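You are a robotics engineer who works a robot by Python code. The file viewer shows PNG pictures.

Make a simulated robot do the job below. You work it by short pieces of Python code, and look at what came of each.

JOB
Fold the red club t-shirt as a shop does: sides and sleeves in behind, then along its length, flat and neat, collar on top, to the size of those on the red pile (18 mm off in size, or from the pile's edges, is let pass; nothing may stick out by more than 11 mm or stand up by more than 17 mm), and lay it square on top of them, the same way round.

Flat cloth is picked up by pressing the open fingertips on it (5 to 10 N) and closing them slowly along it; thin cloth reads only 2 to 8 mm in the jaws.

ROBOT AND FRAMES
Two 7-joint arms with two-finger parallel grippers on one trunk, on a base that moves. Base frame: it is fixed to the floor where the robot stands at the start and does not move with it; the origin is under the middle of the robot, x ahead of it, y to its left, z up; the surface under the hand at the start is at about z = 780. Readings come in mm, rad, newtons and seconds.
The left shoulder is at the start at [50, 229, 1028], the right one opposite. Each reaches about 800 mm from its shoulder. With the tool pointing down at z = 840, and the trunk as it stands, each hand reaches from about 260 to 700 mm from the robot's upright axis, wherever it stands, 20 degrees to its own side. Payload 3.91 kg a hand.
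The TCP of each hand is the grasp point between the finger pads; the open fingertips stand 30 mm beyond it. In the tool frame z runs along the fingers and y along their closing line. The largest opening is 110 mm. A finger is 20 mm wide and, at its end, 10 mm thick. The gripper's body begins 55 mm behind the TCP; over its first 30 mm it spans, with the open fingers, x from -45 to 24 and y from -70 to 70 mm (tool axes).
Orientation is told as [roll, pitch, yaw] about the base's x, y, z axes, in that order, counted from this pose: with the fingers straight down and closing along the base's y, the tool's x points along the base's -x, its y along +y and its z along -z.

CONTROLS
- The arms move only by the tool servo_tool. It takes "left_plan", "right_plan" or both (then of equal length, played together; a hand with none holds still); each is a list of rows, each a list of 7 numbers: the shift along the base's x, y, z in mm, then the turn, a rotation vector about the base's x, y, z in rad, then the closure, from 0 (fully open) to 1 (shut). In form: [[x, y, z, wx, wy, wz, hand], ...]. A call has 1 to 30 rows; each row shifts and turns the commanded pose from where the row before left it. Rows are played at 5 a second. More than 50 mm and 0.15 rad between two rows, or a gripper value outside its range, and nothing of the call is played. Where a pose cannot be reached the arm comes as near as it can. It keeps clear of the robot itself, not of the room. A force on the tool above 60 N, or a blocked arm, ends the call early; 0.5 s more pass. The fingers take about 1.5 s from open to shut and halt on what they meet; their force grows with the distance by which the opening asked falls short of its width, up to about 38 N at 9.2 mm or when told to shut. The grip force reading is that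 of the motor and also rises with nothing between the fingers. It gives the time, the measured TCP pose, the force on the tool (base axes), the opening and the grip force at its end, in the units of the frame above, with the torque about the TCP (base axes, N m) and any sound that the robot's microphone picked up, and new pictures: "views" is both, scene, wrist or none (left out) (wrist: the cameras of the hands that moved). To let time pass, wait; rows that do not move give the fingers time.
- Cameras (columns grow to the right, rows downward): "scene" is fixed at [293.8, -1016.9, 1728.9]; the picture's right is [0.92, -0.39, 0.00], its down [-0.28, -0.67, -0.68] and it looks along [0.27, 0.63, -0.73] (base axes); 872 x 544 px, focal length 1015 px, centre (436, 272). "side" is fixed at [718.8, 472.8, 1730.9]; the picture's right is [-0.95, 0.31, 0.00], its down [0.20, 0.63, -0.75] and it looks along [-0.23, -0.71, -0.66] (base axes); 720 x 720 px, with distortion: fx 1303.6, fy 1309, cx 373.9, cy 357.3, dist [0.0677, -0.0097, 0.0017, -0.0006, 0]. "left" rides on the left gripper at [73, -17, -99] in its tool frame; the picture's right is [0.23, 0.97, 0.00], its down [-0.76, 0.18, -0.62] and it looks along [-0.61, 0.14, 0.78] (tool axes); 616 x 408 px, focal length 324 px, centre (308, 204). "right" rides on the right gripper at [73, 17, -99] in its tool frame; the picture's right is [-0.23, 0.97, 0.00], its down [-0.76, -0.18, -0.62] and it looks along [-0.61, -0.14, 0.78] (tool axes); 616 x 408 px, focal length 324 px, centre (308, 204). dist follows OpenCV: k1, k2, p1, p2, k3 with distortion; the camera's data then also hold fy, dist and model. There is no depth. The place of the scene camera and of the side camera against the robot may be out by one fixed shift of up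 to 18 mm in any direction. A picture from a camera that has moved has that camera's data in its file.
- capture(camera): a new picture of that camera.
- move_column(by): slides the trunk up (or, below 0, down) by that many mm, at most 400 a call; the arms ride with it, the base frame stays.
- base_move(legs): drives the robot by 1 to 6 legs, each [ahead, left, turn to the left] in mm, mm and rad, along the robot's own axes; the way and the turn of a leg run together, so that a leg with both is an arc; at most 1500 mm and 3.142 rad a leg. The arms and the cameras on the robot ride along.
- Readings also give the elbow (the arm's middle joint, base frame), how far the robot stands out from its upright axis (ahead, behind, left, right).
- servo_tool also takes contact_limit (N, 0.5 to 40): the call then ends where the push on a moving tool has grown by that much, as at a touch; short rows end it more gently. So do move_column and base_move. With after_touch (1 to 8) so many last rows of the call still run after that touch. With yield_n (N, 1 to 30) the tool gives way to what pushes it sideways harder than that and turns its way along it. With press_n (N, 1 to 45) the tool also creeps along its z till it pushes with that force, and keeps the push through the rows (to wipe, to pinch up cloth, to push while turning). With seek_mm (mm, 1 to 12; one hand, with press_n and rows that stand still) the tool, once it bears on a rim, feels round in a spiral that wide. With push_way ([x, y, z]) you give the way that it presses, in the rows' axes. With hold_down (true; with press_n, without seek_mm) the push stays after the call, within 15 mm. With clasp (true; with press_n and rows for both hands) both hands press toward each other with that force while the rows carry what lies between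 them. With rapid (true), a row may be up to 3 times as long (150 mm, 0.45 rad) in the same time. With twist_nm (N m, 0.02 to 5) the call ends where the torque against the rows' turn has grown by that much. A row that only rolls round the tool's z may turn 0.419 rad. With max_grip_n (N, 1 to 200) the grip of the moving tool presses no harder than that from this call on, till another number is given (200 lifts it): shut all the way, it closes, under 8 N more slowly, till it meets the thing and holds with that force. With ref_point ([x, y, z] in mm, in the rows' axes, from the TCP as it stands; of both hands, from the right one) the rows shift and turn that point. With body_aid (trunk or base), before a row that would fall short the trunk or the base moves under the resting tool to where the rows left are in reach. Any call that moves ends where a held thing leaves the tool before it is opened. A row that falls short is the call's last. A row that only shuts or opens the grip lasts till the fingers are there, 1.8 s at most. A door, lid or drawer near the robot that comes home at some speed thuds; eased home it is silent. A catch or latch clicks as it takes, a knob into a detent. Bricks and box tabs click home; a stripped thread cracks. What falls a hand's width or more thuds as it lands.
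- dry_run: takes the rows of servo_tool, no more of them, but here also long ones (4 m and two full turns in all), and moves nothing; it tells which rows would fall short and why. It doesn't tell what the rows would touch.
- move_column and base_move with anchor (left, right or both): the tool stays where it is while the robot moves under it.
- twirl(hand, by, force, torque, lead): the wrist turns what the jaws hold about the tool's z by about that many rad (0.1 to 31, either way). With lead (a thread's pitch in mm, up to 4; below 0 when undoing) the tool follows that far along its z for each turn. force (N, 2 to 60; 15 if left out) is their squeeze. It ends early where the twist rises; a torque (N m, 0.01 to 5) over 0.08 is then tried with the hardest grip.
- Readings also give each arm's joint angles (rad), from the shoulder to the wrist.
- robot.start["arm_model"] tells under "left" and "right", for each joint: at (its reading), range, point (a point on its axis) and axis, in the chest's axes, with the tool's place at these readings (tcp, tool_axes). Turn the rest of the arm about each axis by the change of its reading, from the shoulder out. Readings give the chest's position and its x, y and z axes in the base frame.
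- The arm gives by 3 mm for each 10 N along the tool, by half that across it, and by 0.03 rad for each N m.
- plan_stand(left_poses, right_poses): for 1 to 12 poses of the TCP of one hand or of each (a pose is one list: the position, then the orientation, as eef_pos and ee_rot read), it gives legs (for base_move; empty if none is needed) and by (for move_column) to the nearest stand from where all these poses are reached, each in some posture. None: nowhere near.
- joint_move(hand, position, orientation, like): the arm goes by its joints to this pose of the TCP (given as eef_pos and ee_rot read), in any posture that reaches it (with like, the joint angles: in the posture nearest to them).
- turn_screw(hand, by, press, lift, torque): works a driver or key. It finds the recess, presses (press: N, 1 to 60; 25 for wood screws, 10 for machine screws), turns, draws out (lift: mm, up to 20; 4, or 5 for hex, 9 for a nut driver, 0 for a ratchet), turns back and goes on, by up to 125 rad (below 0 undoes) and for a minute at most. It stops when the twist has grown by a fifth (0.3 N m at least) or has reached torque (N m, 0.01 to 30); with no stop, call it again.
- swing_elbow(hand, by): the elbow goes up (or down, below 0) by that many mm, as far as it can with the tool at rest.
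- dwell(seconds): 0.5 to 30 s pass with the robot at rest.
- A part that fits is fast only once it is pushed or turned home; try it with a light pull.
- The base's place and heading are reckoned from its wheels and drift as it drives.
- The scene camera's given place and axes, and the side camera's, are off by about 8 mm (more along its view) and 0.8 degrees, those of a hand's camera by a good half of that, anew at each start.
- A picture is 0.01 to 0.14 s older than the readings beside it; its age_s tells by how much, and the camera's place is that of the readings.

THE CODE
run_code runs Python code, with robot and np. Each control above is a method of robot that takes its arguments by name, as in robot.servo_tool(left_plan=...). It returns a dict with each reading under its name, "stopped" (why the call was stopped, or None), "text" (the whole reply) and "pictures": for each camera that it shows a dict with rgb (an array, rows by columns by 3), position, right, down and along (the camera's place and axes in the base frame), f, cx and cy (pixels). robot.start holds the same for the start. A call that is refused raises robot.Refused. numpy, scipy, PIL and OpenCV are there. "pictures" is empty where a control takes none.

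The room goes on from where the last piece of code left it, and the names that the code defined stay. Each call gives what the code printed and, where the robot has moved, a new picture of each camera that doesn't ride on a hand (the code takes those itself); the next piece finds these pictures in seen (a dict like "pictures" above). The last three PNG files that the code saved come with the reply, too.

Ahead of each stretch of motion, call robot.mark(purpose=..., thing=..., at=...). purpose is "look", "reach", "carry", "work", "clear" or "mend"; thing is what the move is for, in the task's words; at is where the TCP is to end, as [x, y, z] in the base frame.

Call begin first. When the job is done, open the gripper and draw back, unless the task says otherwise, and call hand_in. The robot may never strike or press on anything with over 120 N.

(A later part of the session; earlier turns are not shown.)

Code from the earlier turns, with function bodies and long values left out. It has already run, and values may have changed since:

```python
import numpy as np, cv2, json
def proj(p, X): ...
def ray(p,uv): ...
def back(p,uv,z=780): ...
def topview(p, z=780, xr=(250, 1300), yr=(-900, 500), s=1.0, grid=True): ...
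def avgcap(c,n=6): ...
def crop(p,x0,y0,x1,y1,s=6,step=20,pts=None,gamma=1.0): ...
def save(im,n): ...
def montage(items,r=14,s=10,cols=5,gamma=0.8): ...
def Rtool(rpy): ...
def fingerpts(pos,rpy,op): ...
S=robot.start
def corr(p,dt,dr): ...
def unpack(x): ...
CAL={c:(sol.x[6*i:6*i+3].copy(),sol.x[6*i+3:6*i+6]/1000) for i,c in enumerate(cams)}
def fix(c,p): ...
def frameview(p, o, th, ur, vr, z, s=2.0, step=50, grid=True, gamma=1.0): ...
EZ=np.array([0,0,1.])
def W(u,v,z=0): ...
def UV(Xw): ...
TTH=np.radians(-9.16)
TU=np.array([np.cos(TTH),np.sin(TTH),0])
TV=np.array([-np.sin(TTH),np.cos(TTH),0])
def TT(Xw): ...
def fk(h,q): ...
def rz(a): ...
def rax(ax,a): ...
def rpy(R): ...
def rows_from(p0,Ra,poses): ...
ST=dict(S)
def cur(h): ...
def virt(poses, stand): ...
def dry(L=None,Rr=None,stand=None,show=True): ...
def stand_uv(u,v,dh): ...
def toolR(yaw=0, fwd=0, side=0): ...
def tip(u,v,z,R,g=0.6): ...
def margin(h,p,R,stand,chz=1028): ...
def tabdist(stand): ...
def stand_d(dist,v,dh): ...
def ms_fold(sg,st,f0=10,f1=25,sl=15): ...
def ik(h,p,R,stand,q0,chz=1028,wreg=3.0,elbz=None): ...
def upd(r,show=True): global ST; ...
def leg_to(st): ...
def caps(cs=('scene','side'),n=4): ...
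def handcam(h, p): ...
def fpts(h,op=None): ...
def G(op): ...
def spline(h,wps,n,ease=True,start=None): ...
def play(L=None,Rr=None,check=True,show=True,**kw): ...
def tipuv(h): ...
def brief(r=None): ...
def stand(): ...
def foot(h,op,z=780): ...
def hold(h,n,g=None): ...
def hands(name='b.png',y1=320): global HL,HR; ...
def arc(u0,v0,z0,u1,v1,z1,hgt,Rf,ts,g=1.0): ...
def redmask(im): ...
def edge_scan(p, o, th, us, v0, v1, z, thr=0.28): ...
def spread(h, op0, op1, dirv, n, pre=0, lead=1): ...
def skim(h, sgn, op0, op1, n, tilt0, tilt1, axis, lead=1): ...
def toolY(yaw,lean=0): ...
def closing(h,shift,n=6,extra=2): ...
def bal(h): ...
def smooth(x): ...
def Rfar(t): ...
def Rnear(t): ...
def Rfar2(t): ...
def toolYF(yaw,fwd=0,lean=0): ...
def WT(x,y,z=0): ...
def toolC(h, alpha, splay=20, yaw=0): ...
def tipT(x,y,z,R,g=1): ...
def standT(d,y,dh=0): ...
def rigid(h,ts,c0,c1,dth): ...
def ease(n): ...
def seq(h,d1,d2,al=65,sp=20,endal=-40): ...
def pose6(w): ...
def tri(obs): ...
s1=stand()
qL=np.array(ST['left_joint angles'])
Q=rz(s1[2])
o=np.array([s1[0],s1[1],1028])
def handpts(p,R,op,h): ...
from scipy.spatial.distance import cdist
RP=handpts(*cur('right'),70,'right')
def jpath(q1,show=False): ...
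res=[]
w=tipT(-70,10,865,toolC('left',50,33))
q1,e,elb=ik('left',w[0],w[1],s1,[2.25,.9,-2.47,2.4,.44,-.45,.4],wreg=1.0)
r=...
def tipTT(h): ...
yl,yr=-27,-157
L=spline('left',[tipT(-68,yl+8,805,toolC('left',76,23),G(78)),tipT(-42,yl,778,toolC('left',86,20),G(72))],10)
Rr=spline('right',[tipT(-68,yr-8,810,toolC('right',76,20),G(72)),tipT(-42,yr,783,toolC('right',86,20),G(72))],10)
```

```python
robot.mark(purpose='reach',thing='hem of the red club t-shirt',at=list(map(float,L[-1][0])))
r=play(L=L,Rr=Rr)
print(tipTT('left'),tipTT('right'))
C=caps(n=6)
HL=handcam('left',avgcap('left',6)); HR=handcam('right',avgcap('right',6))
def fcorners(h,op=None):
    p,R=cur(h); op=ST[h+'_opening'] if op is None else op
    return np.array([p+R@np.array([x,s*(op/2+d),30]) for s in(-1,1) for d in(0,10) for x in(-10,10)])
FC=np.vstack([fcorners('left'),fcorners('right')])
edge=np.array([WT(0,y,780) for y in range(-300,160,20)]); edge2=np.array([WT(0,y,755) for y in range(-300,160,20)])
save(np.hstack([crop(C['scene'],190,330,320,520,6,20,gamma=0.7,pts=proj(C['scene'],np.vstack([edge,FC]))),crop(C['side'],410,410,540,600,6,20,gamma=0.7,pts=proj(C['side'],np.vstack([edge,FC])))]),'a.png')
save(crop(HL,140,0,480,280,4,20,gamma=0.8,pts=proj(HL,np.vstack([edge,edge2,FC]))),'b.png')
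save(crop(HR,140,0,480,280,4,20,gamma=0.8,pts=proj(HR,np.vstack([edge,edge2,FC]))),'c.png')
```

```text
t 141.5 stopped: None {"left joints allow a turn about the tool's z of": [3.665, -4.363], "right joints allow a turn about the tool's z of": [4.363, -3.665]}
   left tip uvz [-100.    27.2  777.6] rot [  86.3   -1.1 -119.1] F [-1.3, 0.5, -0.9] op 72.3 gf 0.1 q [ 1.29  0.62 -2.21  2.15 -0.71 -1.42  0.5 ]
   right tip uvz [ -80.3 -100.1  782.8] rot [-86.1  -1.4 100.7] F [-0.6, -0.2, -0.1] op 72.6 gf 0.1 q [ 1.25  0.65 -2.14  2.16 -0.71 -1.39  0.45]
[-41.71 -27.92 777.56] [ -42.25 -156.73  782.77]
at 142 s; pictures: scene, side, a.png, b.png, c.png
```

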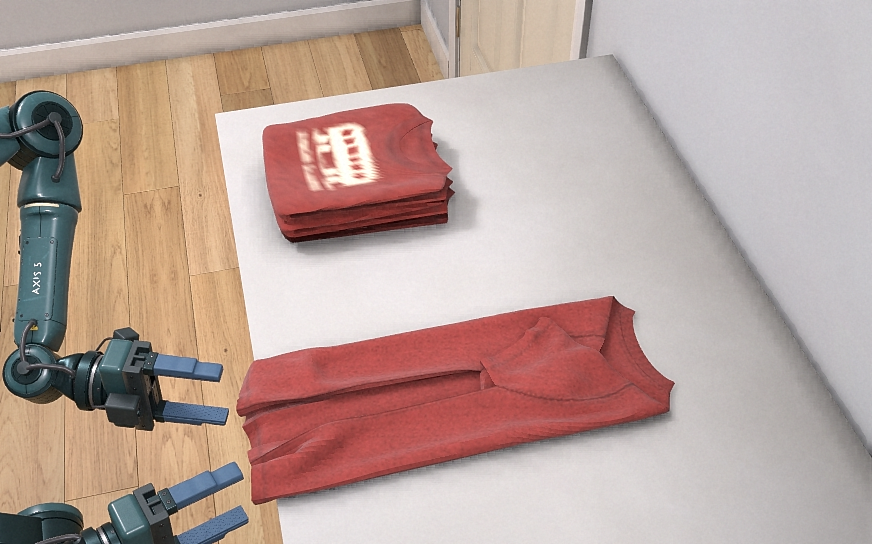

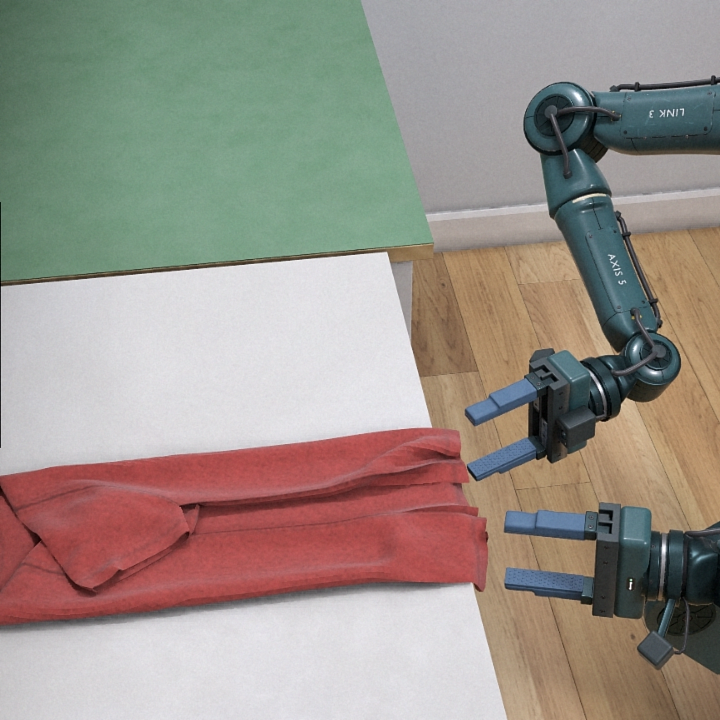

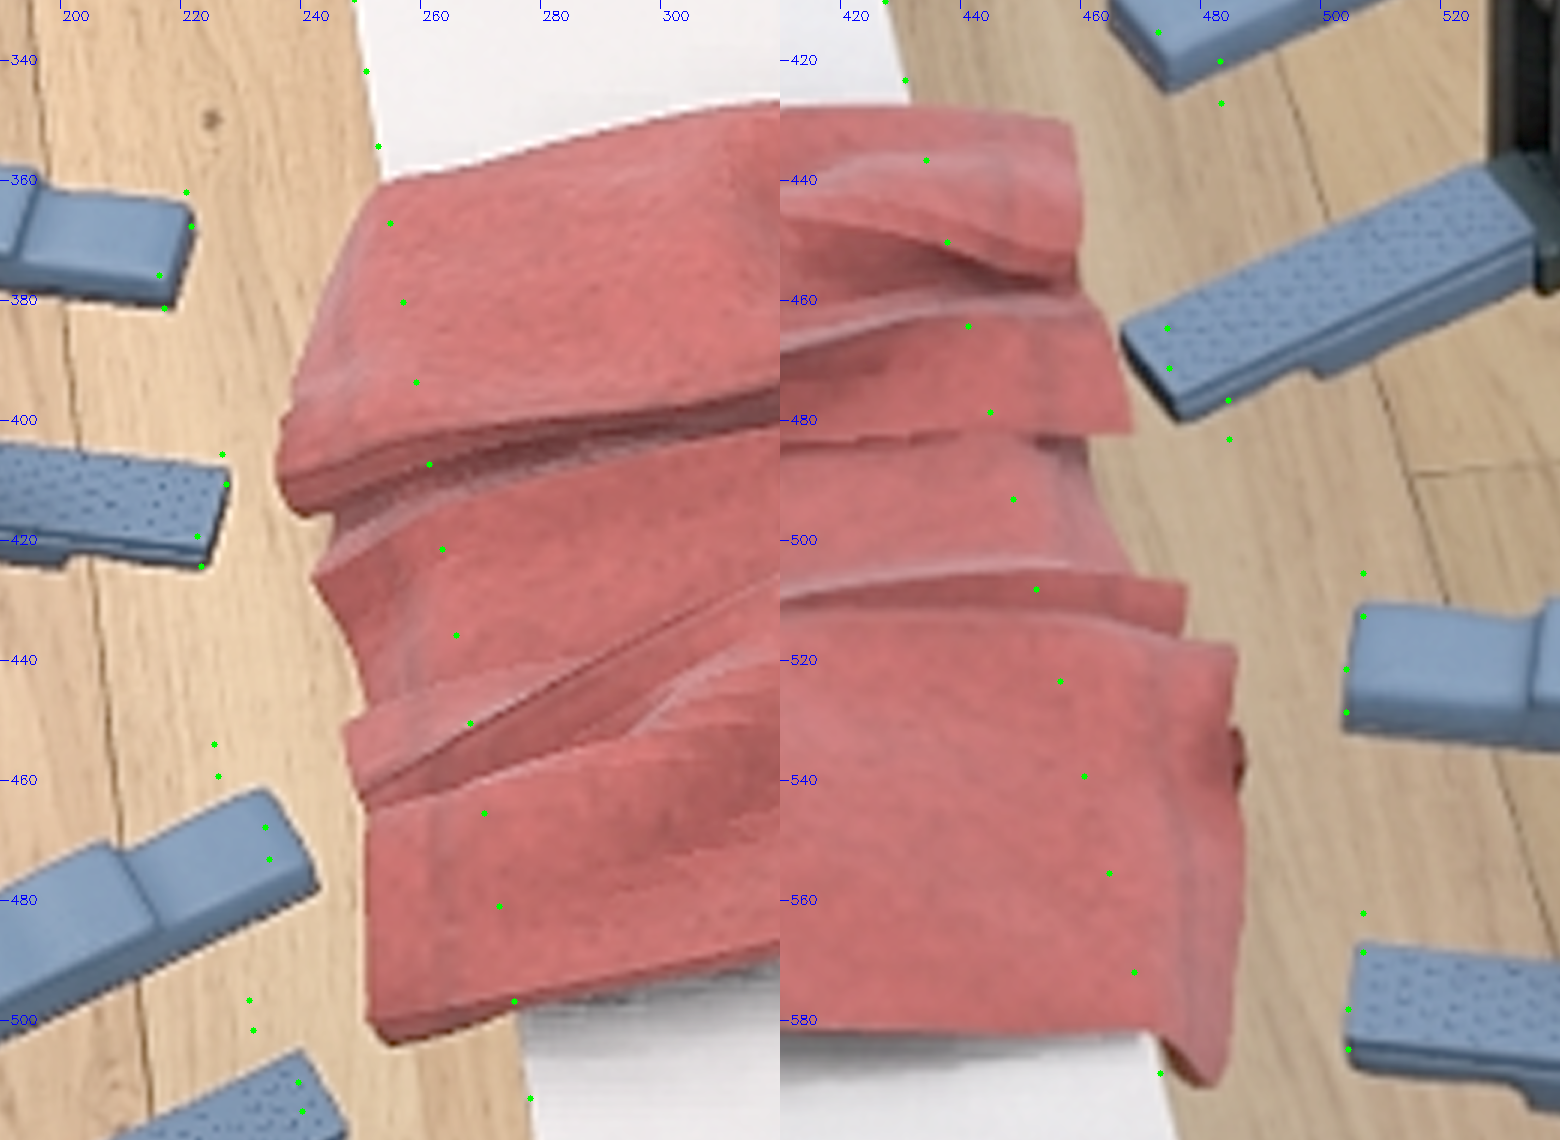

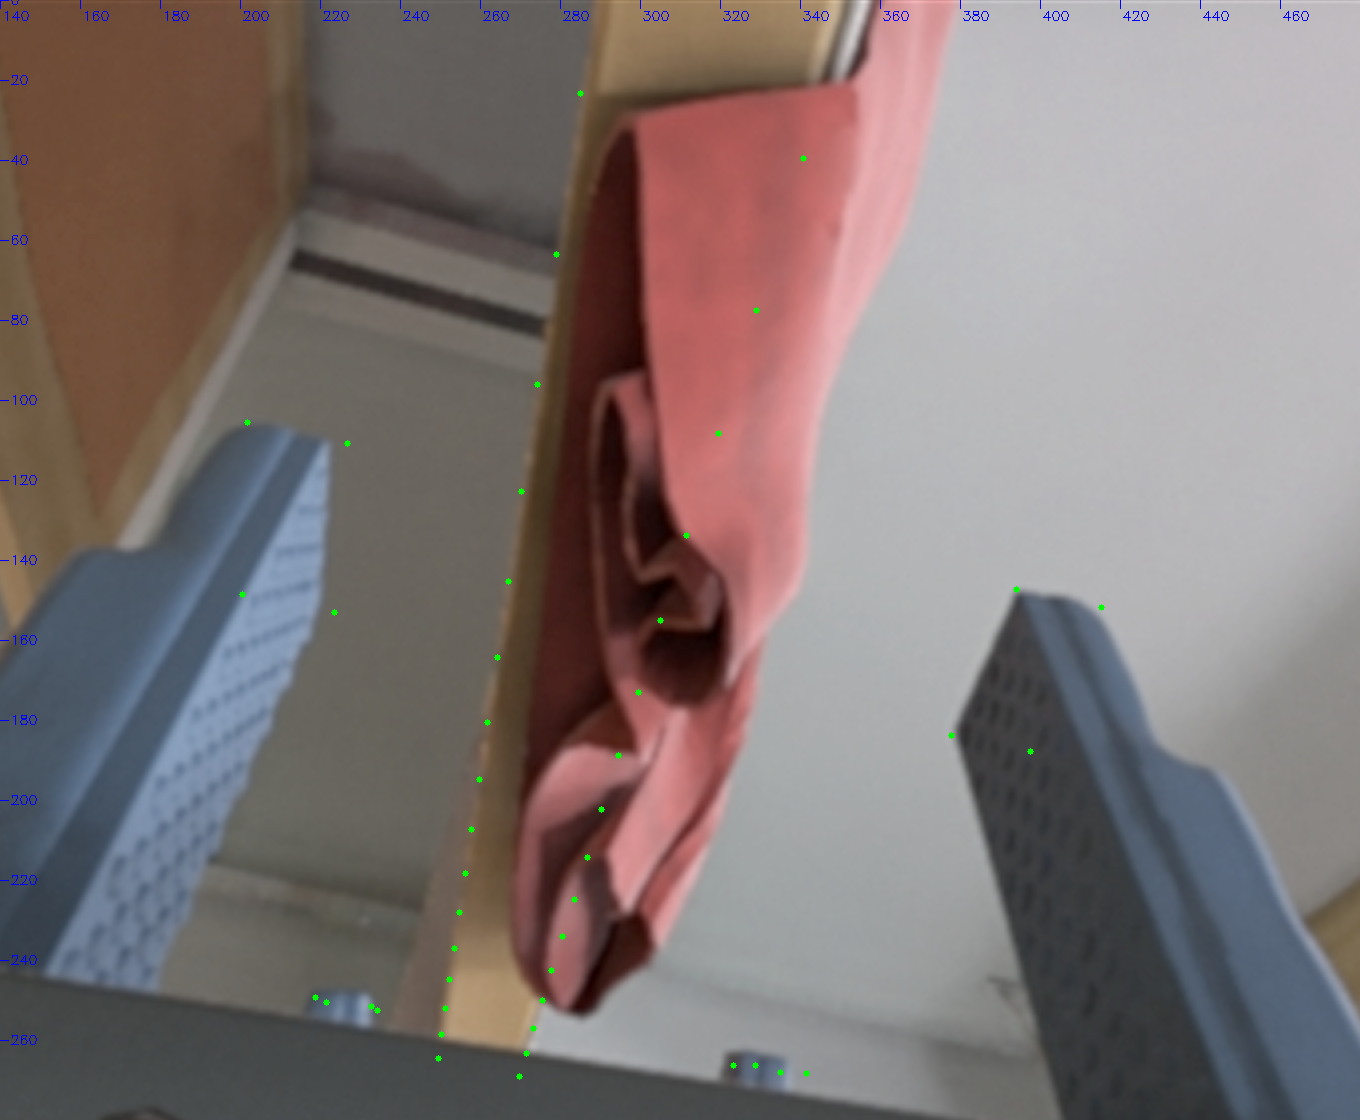

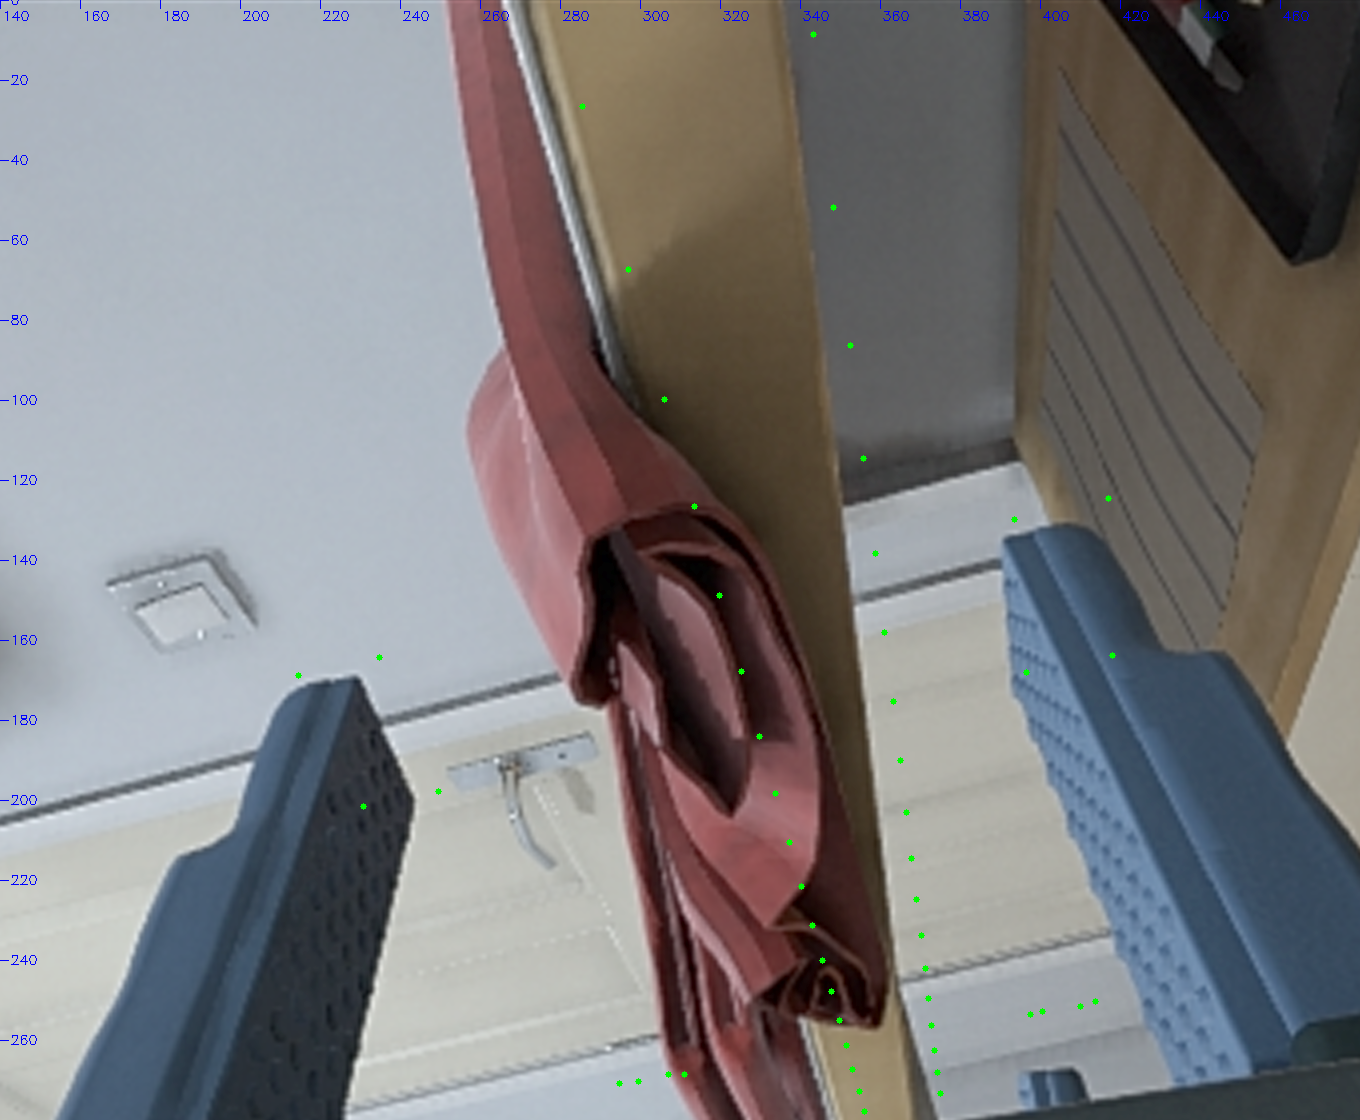

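```python
C=caps(n=10)
items=[('scLlo_out',C['scene'],(228.3,408)),('scLlo_in',C['scene'],(224.5,420.7)),('sdLlo_out',C['side'],(504,584)),('sdLlo_in',C['side'],(505.8,567)),
('scRlo_in',C['scene'],(240.3,505)),('scRlo_out',C['scene'],(248,516)),('sdRlo_in',C['side'],(476.7,476.5)),('sdRlo_out',C['side'],(466.8,463.8))]
save(montage(items,r=10,s=16,cols=4),'a.png')
# table edge in both cameras
for c,ys in(('scene',[-260,-240,-220,-205,30,50,80]),('side',[-300,-260,-220,40,60,90])):
    p=C[c]; g=p['rgb'].astype(np.float32); m=g[...,2]
    out=[]
    for y in ys:
        xs=np.arange(-8,8,0.1); uv=proj(p,np.array([WT(x,y,780) for x in xs])).astype(np.float32)
        v=cv2.remap(m,uv[None,:,0],uv[None,:,1],cv2.INTER_LINEAR)[0]; th=(v[:20].mean()+v[-20:].mean())/2
        out.append(round(float(xs[np.argmax(v>th)]),1))
    print(c,out)
```

```text
scene [-8.0, -8.0, -0.4, -0.4, -0.4, -0.5, -0.5]
side [0.2, 0.4, 0.1, 0.1, -0.0, -0.0]
at 142 s; pictures: a.png
```

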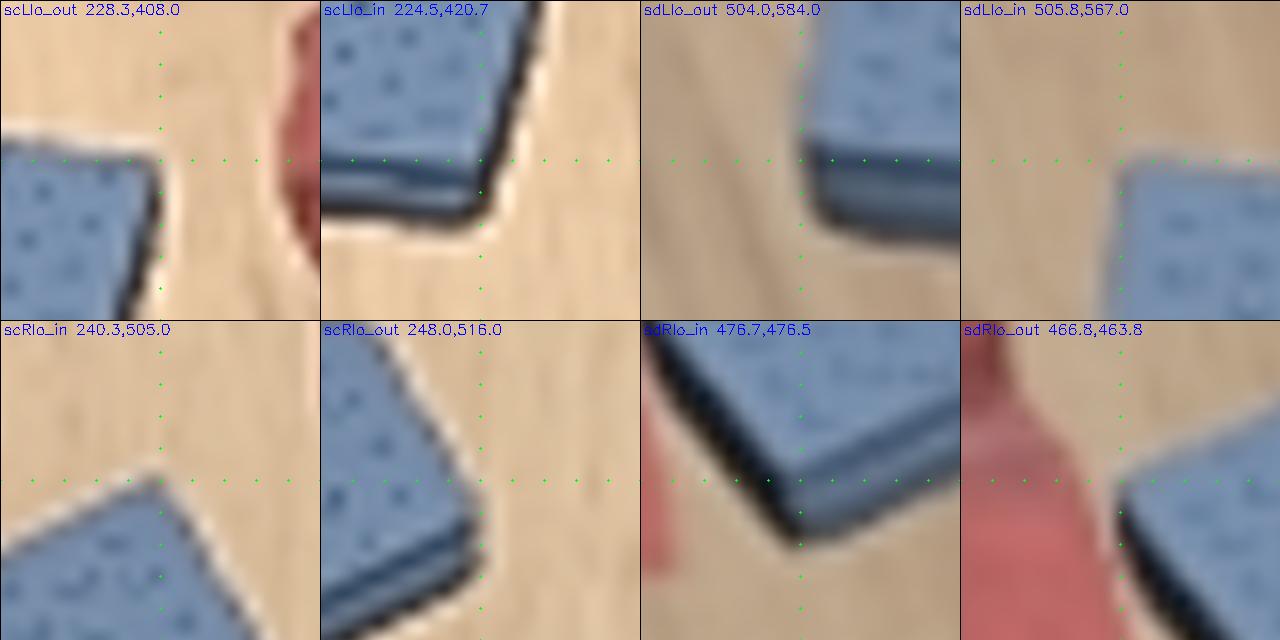

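```python
obs={'Lout':((228.2,407.7),(503.7,582.8)),'Lin':((225.0,420.8),(505.8,566.7)),'Rin':((240.1,504.7),(476.3,476.2)),'Rout':((248.1,517.3),(466.5,463.8))}
T={}
for k,(a,b) in obs.items():
    X,e=tri([(C['scene'],a),(C['side'],b)]); T[k]=TT(X); print(k,T[k].round(1),e)
for h in('left','right'): print(h,np.array([TT(x) for x in fcorners(h)]).round(1).tolist())
def lowpad(h,x,y,z,R,op):
    # pose with the middle of the lower finger's pad tip at (x,y,z)
    s=-1 if R[2,1]>0 else 1
    return (WT(x,y,z)-R@np.array([0,s*op/2,30]),R,G(op))
for spL,spR in((0,20),(5,20),(8,15),(10,10),(5,10),(0,10)):
    L=spline('left',[lowpad('left',-5,-25,752,toolC('left',88,spL),65)],6); Rr=spline('right',[lowpad('right',-12,-160,752,toolC('right',88,spR),65)],6)
    print(spL,spR,dry(L,Rr,show=False)['text'][:300])
```

```text
Lout [-40.  -17.4 735.9] [0.1, 0.1]
Lin [-45.9 -35.9 736.6] [0.2, 0.2]
Rin [ -41.  -155.3  740.4] [0.3, 0.3]
Rout [ -34.2 -173.6  741.2] [0.3, 0.3]
left [[-47.6, -37.2, 741.7], [-40.7, -18.4, 741.3], [-48.2, -37.1, 731.7], [-41.4, -18.3, 731.3], [-42.7, -37.5, 813.8], [-35.9, -18.7, 813.4], [-42.0, -37.5, 823.8], [-35.2, -18.7, 823.4]]
right [[-43.0, -147.3, 819.2], [-36.2, -166.1, 818.7], [-42.3, -147.4, 829.2], [-35.5, -166.2, 828.7], [-48.3, -147.3, 746.8], [-41.5, -166.1, 746.3], [-49.0, -147.3, 736.8], [-42.2, -166.1, 736.3]]
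0 20 every row is in reach
5 20 every row is in reach
8 15 every row is in reach
10 10 every row is in reach
5 10 every row is in reach
0 10 every row is in reach
at 142 s; pictures: scene, side
```

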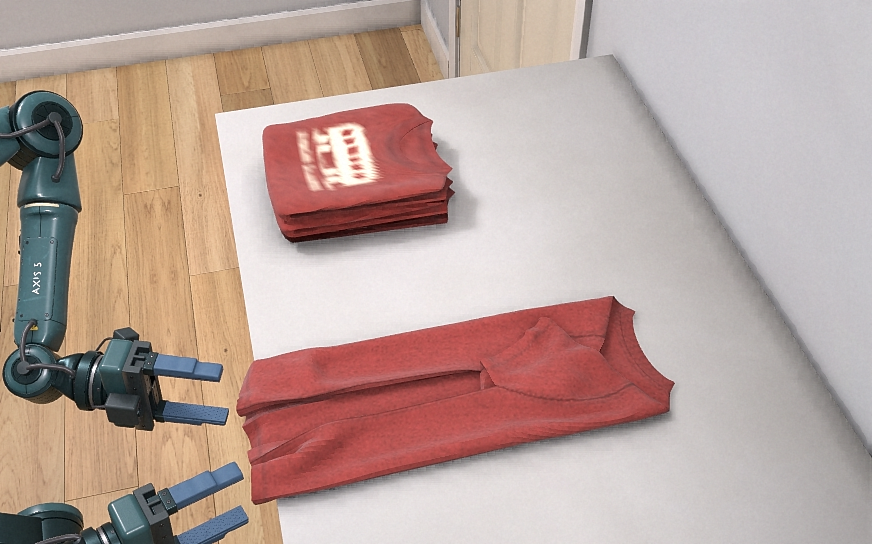

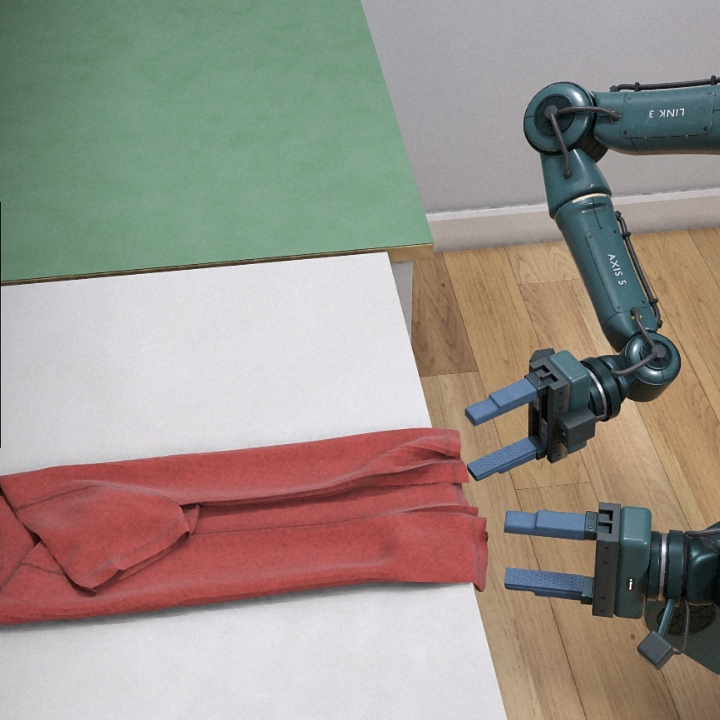

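```python
print(CAL)
OFF={'left':np.array([1.2,1.1,-5.2]),'right':np.array([7.3,-7.8,-5.7])}
def offW(h): return OFF[h][0]*TU+OFF[h][1]*TV+OFF[h][2]*EZ
rawL=avgcap('left',6); rawR=avgcap('right',6)
padpx={'left':{(10,-1):(222.3,110.5),(-10,-1):(220.5,152),(10,1):(394.3,147.5),(-10,1):(379,183)},
       'right':{(10,-1):(229.5,169.5),(-10,-1):(243.5,200),(10,1):(390.5,134),(-10,1):(392.5,172)}}
CAL2={}
for h,raw in(('left',rawL),('right',rawR)):
    p,R=cur(h); op=ST[h+'_opening']
    P=np.array([p+R@np.array([x,s*op/2,30]) for (x,s) in padpx[h]]); px=np.array(list(padpx[h].values()))
    Rs=Rtool(S[h+'_ee_rot']); M=R@Rs.T
    print(h,'raw',(proj(raw,P)-px).round(1).tolist(),'cal',(proj(handcam(h,raw),P)-px).round(1).tolist())
```

```text
{'scene': (array([13.03, -9.85, -0.26]), array([ 0.01, -0.  , -0.  ])), 'side': (array([ 2.57, -7.8 ,  7.91]), array([ 0.  , -0.  ,  0.01])), 'left': (array([ 5.32,  2.75, -2.95]), array([-0.01, -0.  , -0.  ])), 'right': (array([-6.63, -3.12, -0.05]), array([ 0.01,  0.  , -0.  ]))}
left raw [[8.3, 10.8], [6.6, 9.0], [-3.6, 7.8], [-3.9, 7.0]] cal [[4.6, 0.5], [3.2, 1.2], [-0.2, -0.2], [-1.2, 1.0]]
right raw [[-2.9, -18.1], [-1.3, -13.4], [-1.5, -17.5], [-0.2, -15.0]] cal [[5.5, -5.1], [6.2, -2.1], [3.1, -4.2], [4.1, -3.8]]
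at 142 s; pictures: none, as the robot has not moved
```

```python
def lp(h,x,y,z,R,op):
    o=OFF[h]; return lowpad(h,x-o[0],y-o[1],z-o[2],R,op)
RL=toolC('left',92,2); RR=toolC('right',92,6)
L=spline('left',[lp('left',-14,-25,741,toolC('left',91,6),68),lp('left',-2.5,-25,750,RL,66)],7)
Rr=spline('right',[lp('right',-15,-161,746,toolC('right',91,9),68),lp('right',-4,-161,753,RR,66)],7)
robot.mark(purpose='reach',thing='hem of the red club t-shirt',at=list(map(float,L[-1][0])))
r=play(L=L,Rr=Rr)
def padTT(h):
    p,R=cur(h); s=-1 if R[2,1]>0 else 1
    return TT(p+R@np.array([0,s*ST[h+'_opening']/2,30]))+OFF[h]
def hemlook():
    global C,HL,HR
    print('pads',padTT('left').round(1),padTT('right').round(1))
    C=caps(n=6); HL=handcam('left',avgcap('left',5)); HR=handcam('right',avgcap('right',5))
    save(np.hstack([crop(C['scene'],190,330,320,520,5,20,gamma=0.7),crop(C['side'],410,410,540,600,5,20,gamma=0.7)]),'a.png')
    save(np.hstack([crop(HL,160,0,440,280,3.4,20,gamma=0.7),crop(HR,176,0,456,280,3.4,20,gamma=0.7)]),'b.png')
hemlook()
```

```text
t 143.3 stopped: None {"left joints allow a turn about the tool's z of": [3.84, -3.316], "right joints allow a turn about the tool's z of": [3.491, -3.84]}
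   left tip uvz [-64.4  35.1 788.1] rot [  92.1   -0.1 -100.9] F [-1.0, 0.3, -1.5] op 66.2 gf 0.0 q [ 1.17  0.44 -2.04  1.97 -0.61 -1.72  0.39]
   right tip uvz [-50.7 -92.1 791.6] rot [-92.1   0.2  87. ] F [-0.6, -0.3, 0.1] op 66.6 gf 0.1 q [ 1.15  0.49 -2.02  2.   -0.67 -1.63  0.36]
pads [ -2.9 -24.7 749.8] [  -3.2 -161.2  752.6]
at 143 s; pictures: scene, side, a.png, b.png
```

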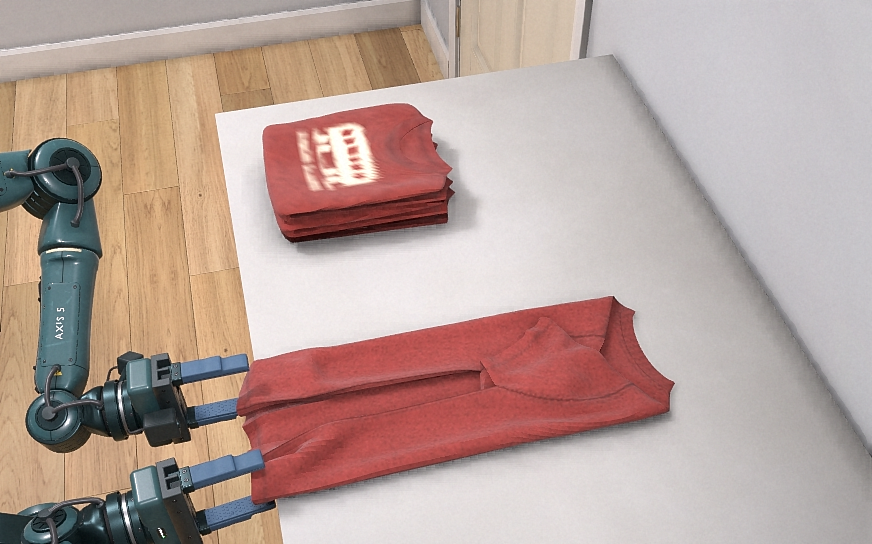

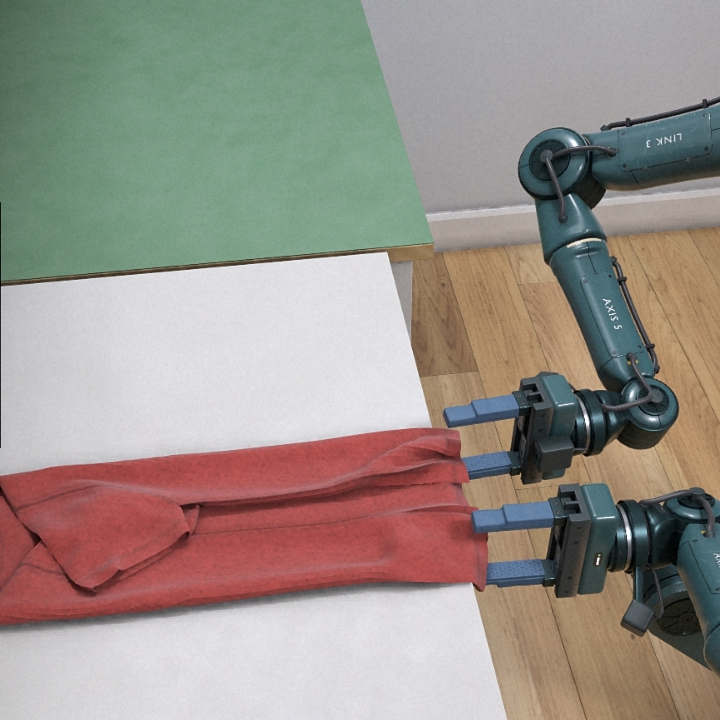

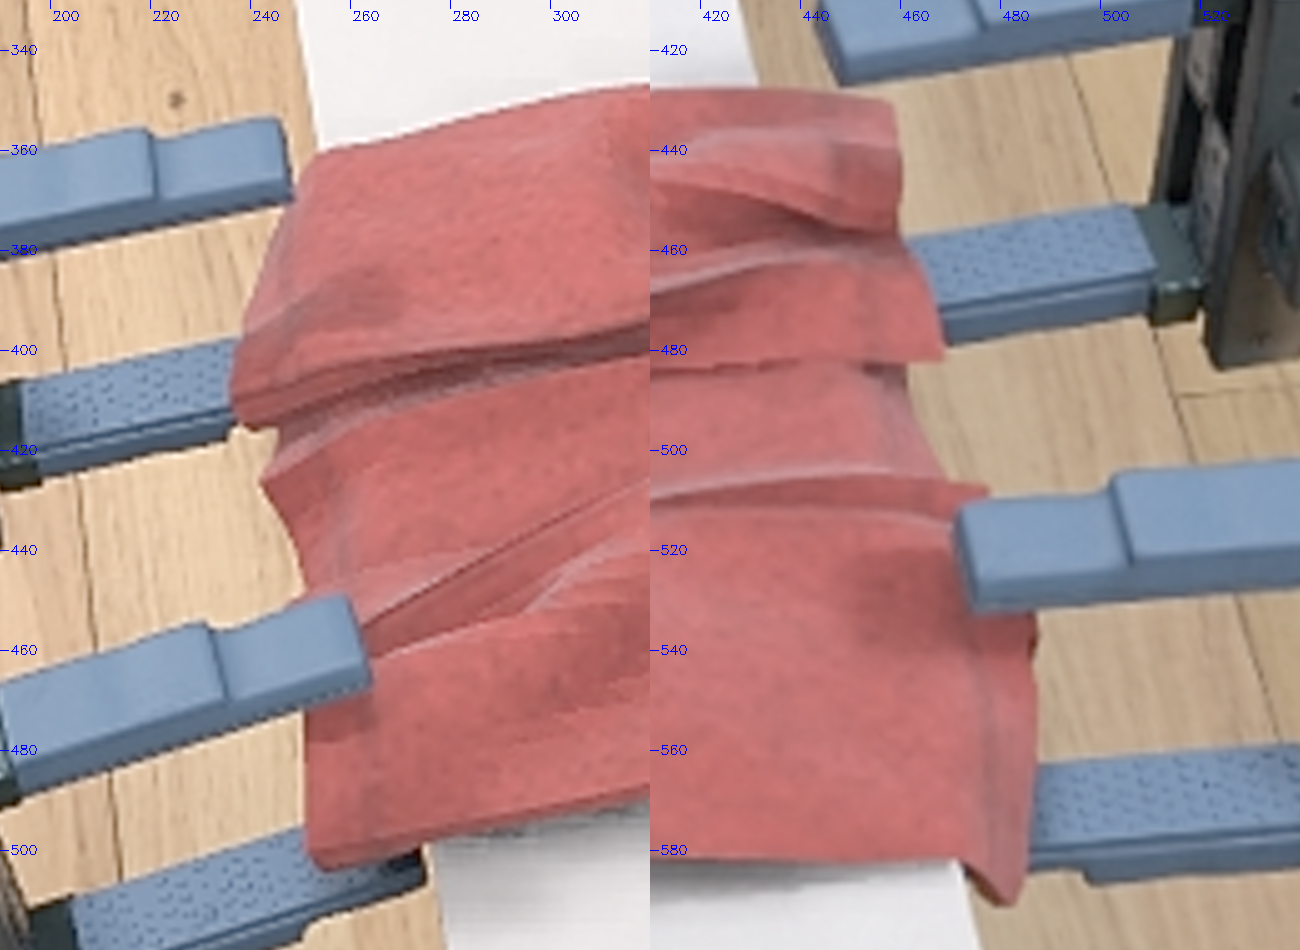

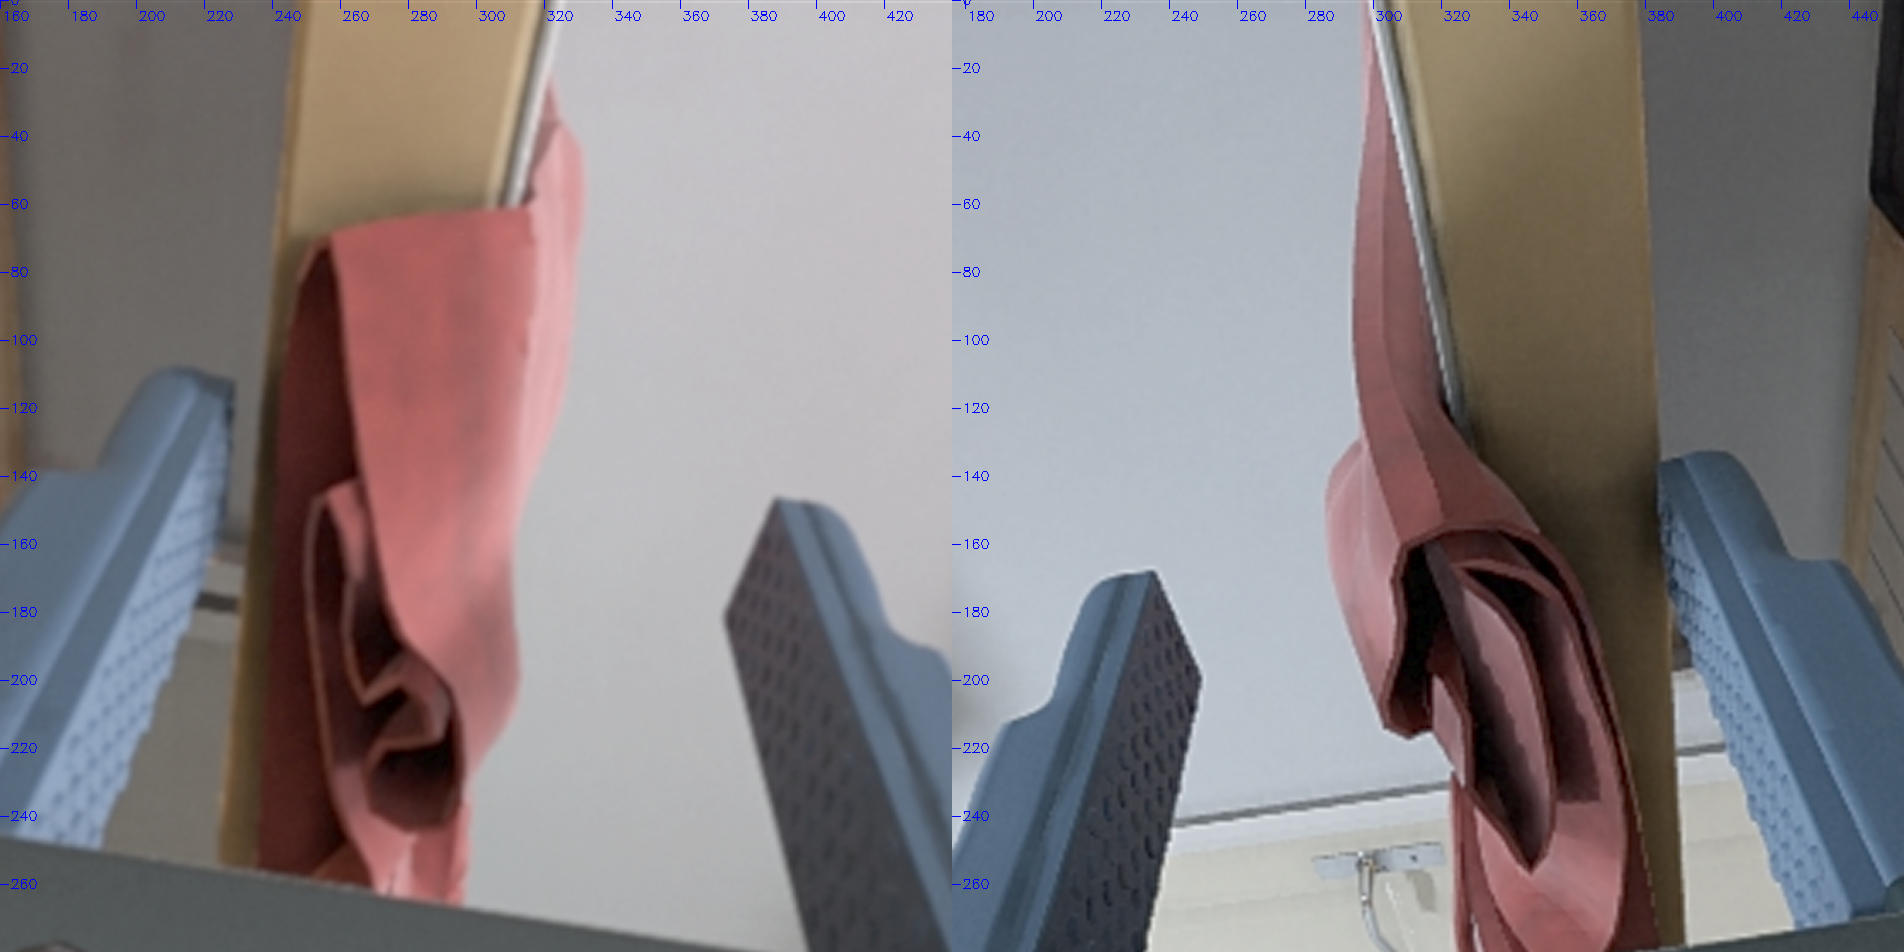

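```python
FC=np.vstack([fcorners('left')+offW('left'),fcorners('right')+offW('right')])
edge=np.array([WT(0,y,780) for y in range(-300,160,10)])
save(np.hstack([crop(C['scene'],225,340,275,385,14,10,gamma=0.7,pts=proj(C['scene'],np.vstack([edge,FC]))),crop(C['side'],450,500,500,545,14,10,gamma=0.7,pts=proj(C['side'],np.vstack([edge,FC])))]),'a.png')
save(np.hstack([crop(C['scene'],240,440,290,520,12,10,gamma=0.7,pts=proj(C['scene'],np.vstack([edge,FC]))),crop(C['side'],425,395,475,475,12,10,gamma=0.7,pts=proj(C['side'],np.vstack([edge,FC])))]),'b.png')
save(crop(HL,190,50,330,200,8,10,gamma=0.55),'c.png')
```

```text
at 143 s; pictures: a.png, b.png, c.png
```

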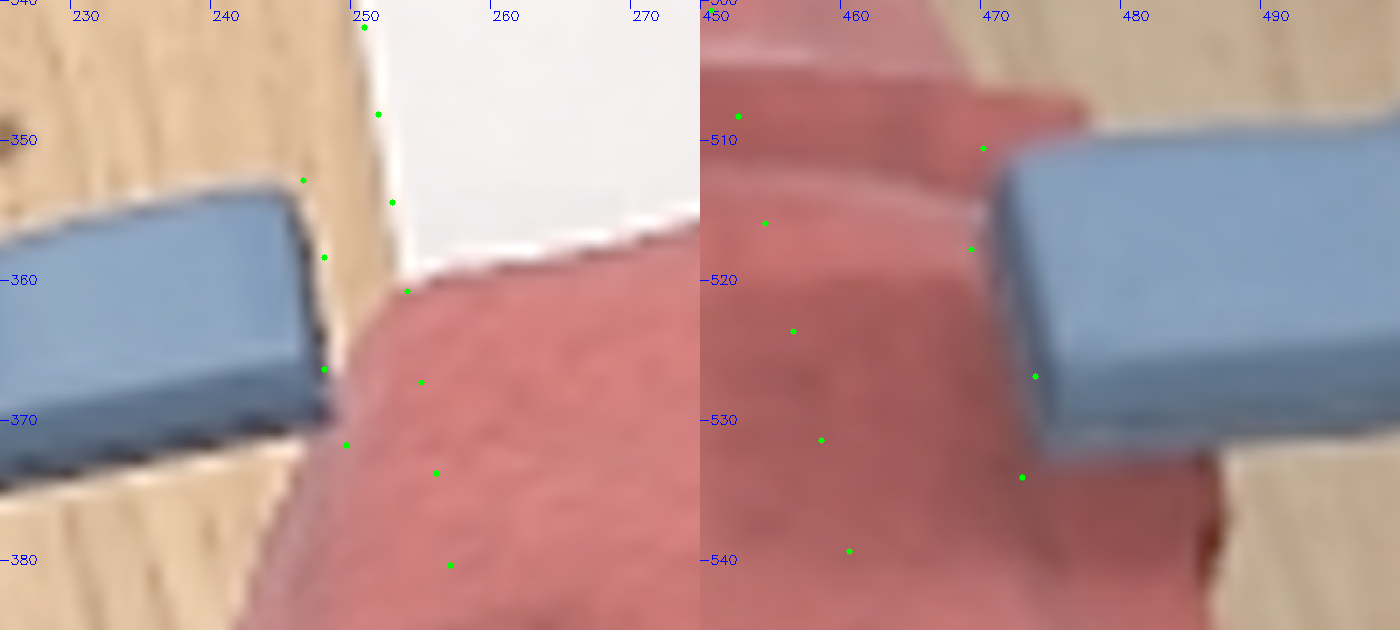

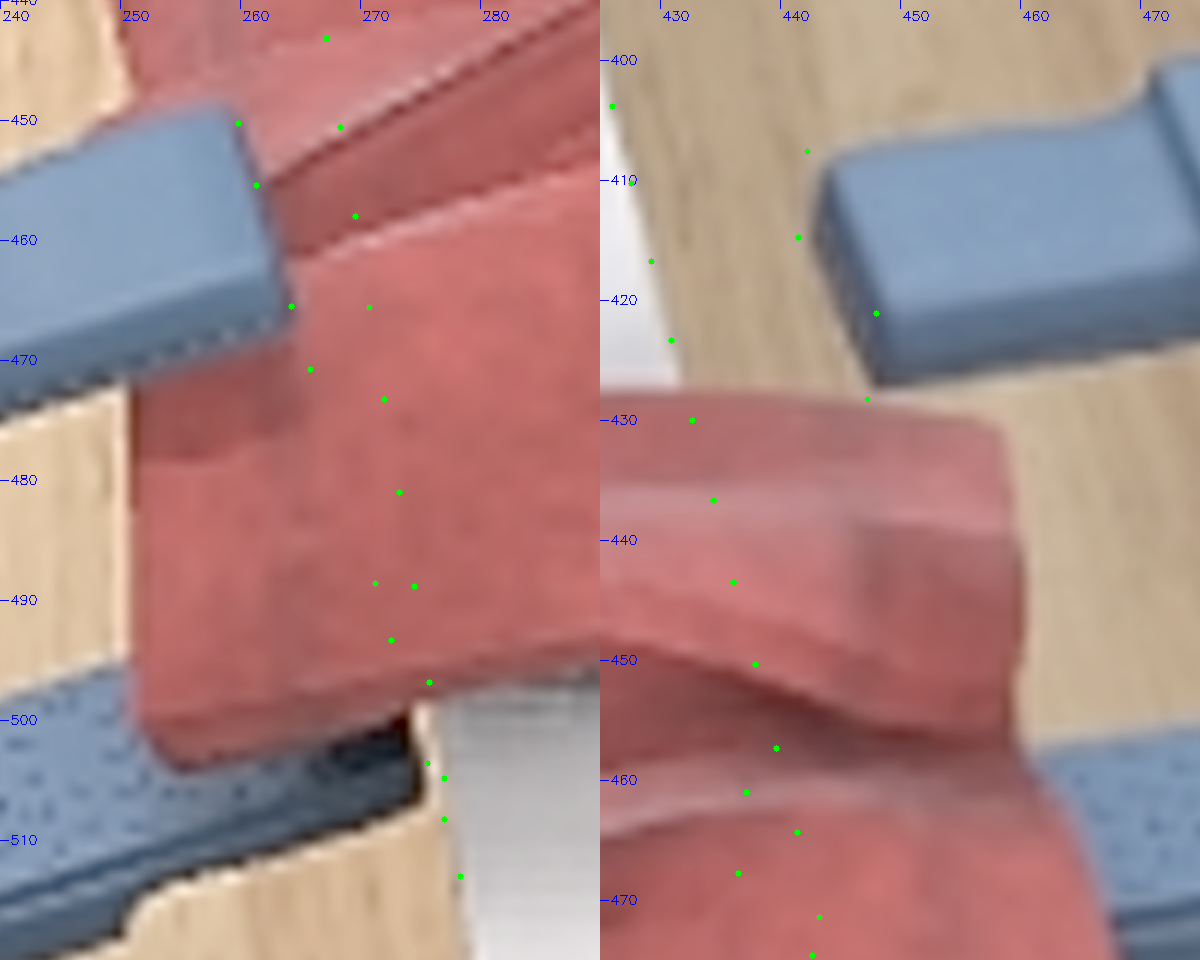

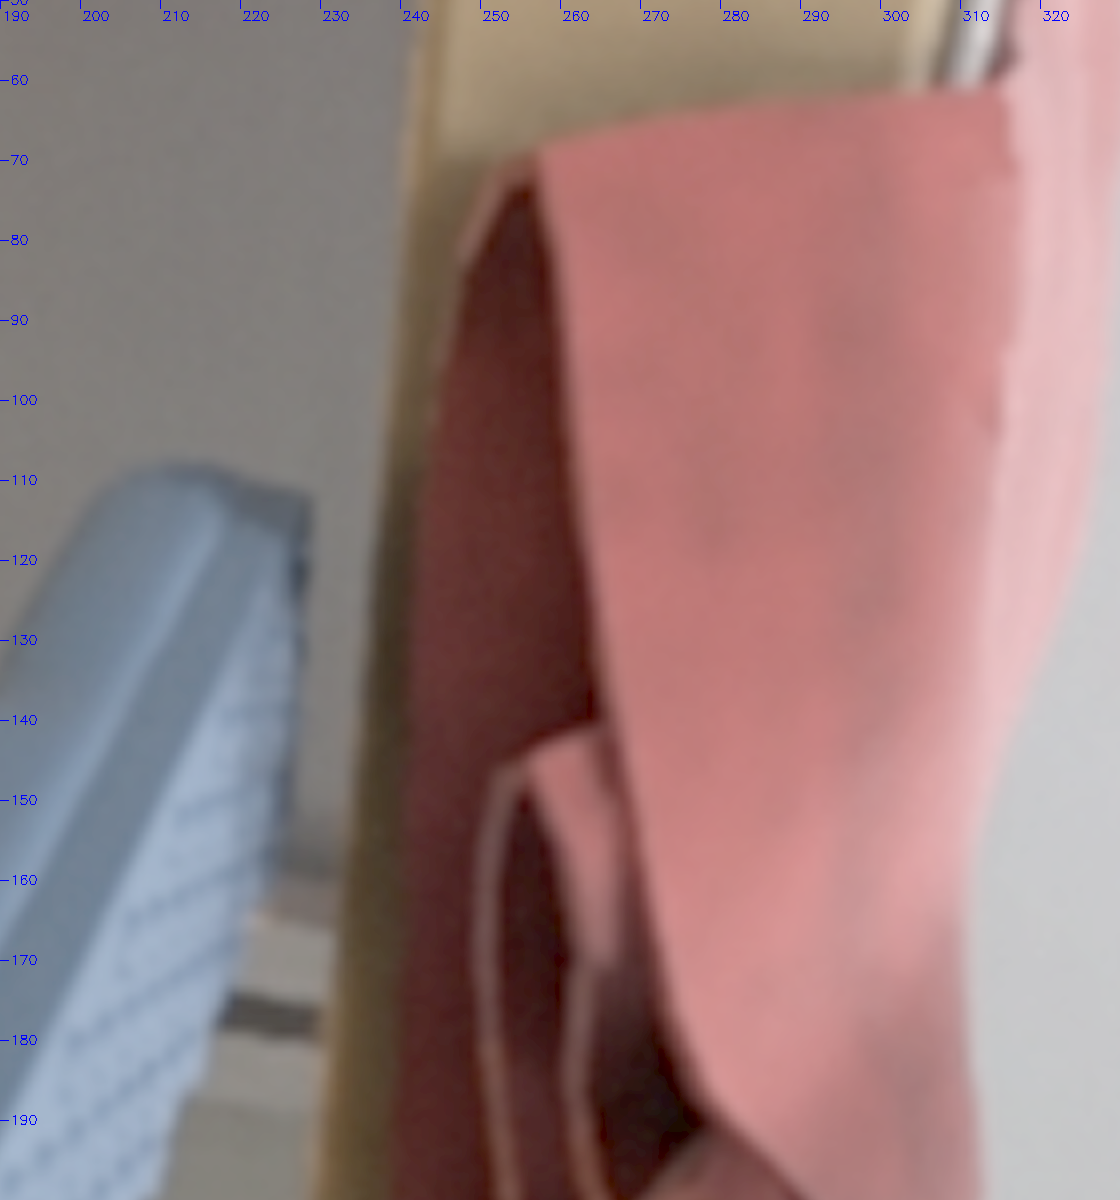

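```python
OFF={'left':np.array([0.4,1.1,-3.7]),'right':np.array([6.5,-7.3,-3.3])}
RL=toolC('left',92,1)
L=[lp('left',x,-24.7,z,RL,66) for x,z in((-1.5,753),(-0.4,755),(-0.2,757.5),(-0.2,760),(-0.5,761.5))]
Rr=[lp('right',x,-160.7,z,RR,66) for x,z in((-3.5,756),(-3,758),(-3,760),(-3,762),(-3.3,764))]
robot.mark(purpose='reach',thing='hem of the red club t-shirt (scoop under it)',at=list(map(float,L[-1][0])))
r=play(L=L,Rr=Rr,contact_limit=5)
hemlook()
save(crop(HL,190,50,330,200,8,10,gamma=0.55),'c.png')
```

```text
t 144.8 stopped: None {"left joints allow a turn about the tool's z of": [3.84, -3.316], "right joints allow a turn about the tool's z of": [3.491, -3.84]}
   left tip uvz [-61.5  35.1 798.2] rot [  91.8    0.4 -100.4] F [-3.5, 1.0, -4.1] op 66.6 gf 0.9 q [ 1.2   0.44 -2.03  1.98 -0.57 -1.73  0.37]
   right tip uvz [-49.9 -92.4 800.5] rot [-92.1   0.2  87. ] F [-0.4, -0.3, -0.3] op 66.6 gf 0.0 q [ 1.16  0.5  -2.    2.03 -0.65 -1.63  0.35]
pads [ -1.  -24.8 761.3] [  -3.4 -161.1  763.9]
at 145 s; pictures: scene, side, a.png, b.png, c.png
```

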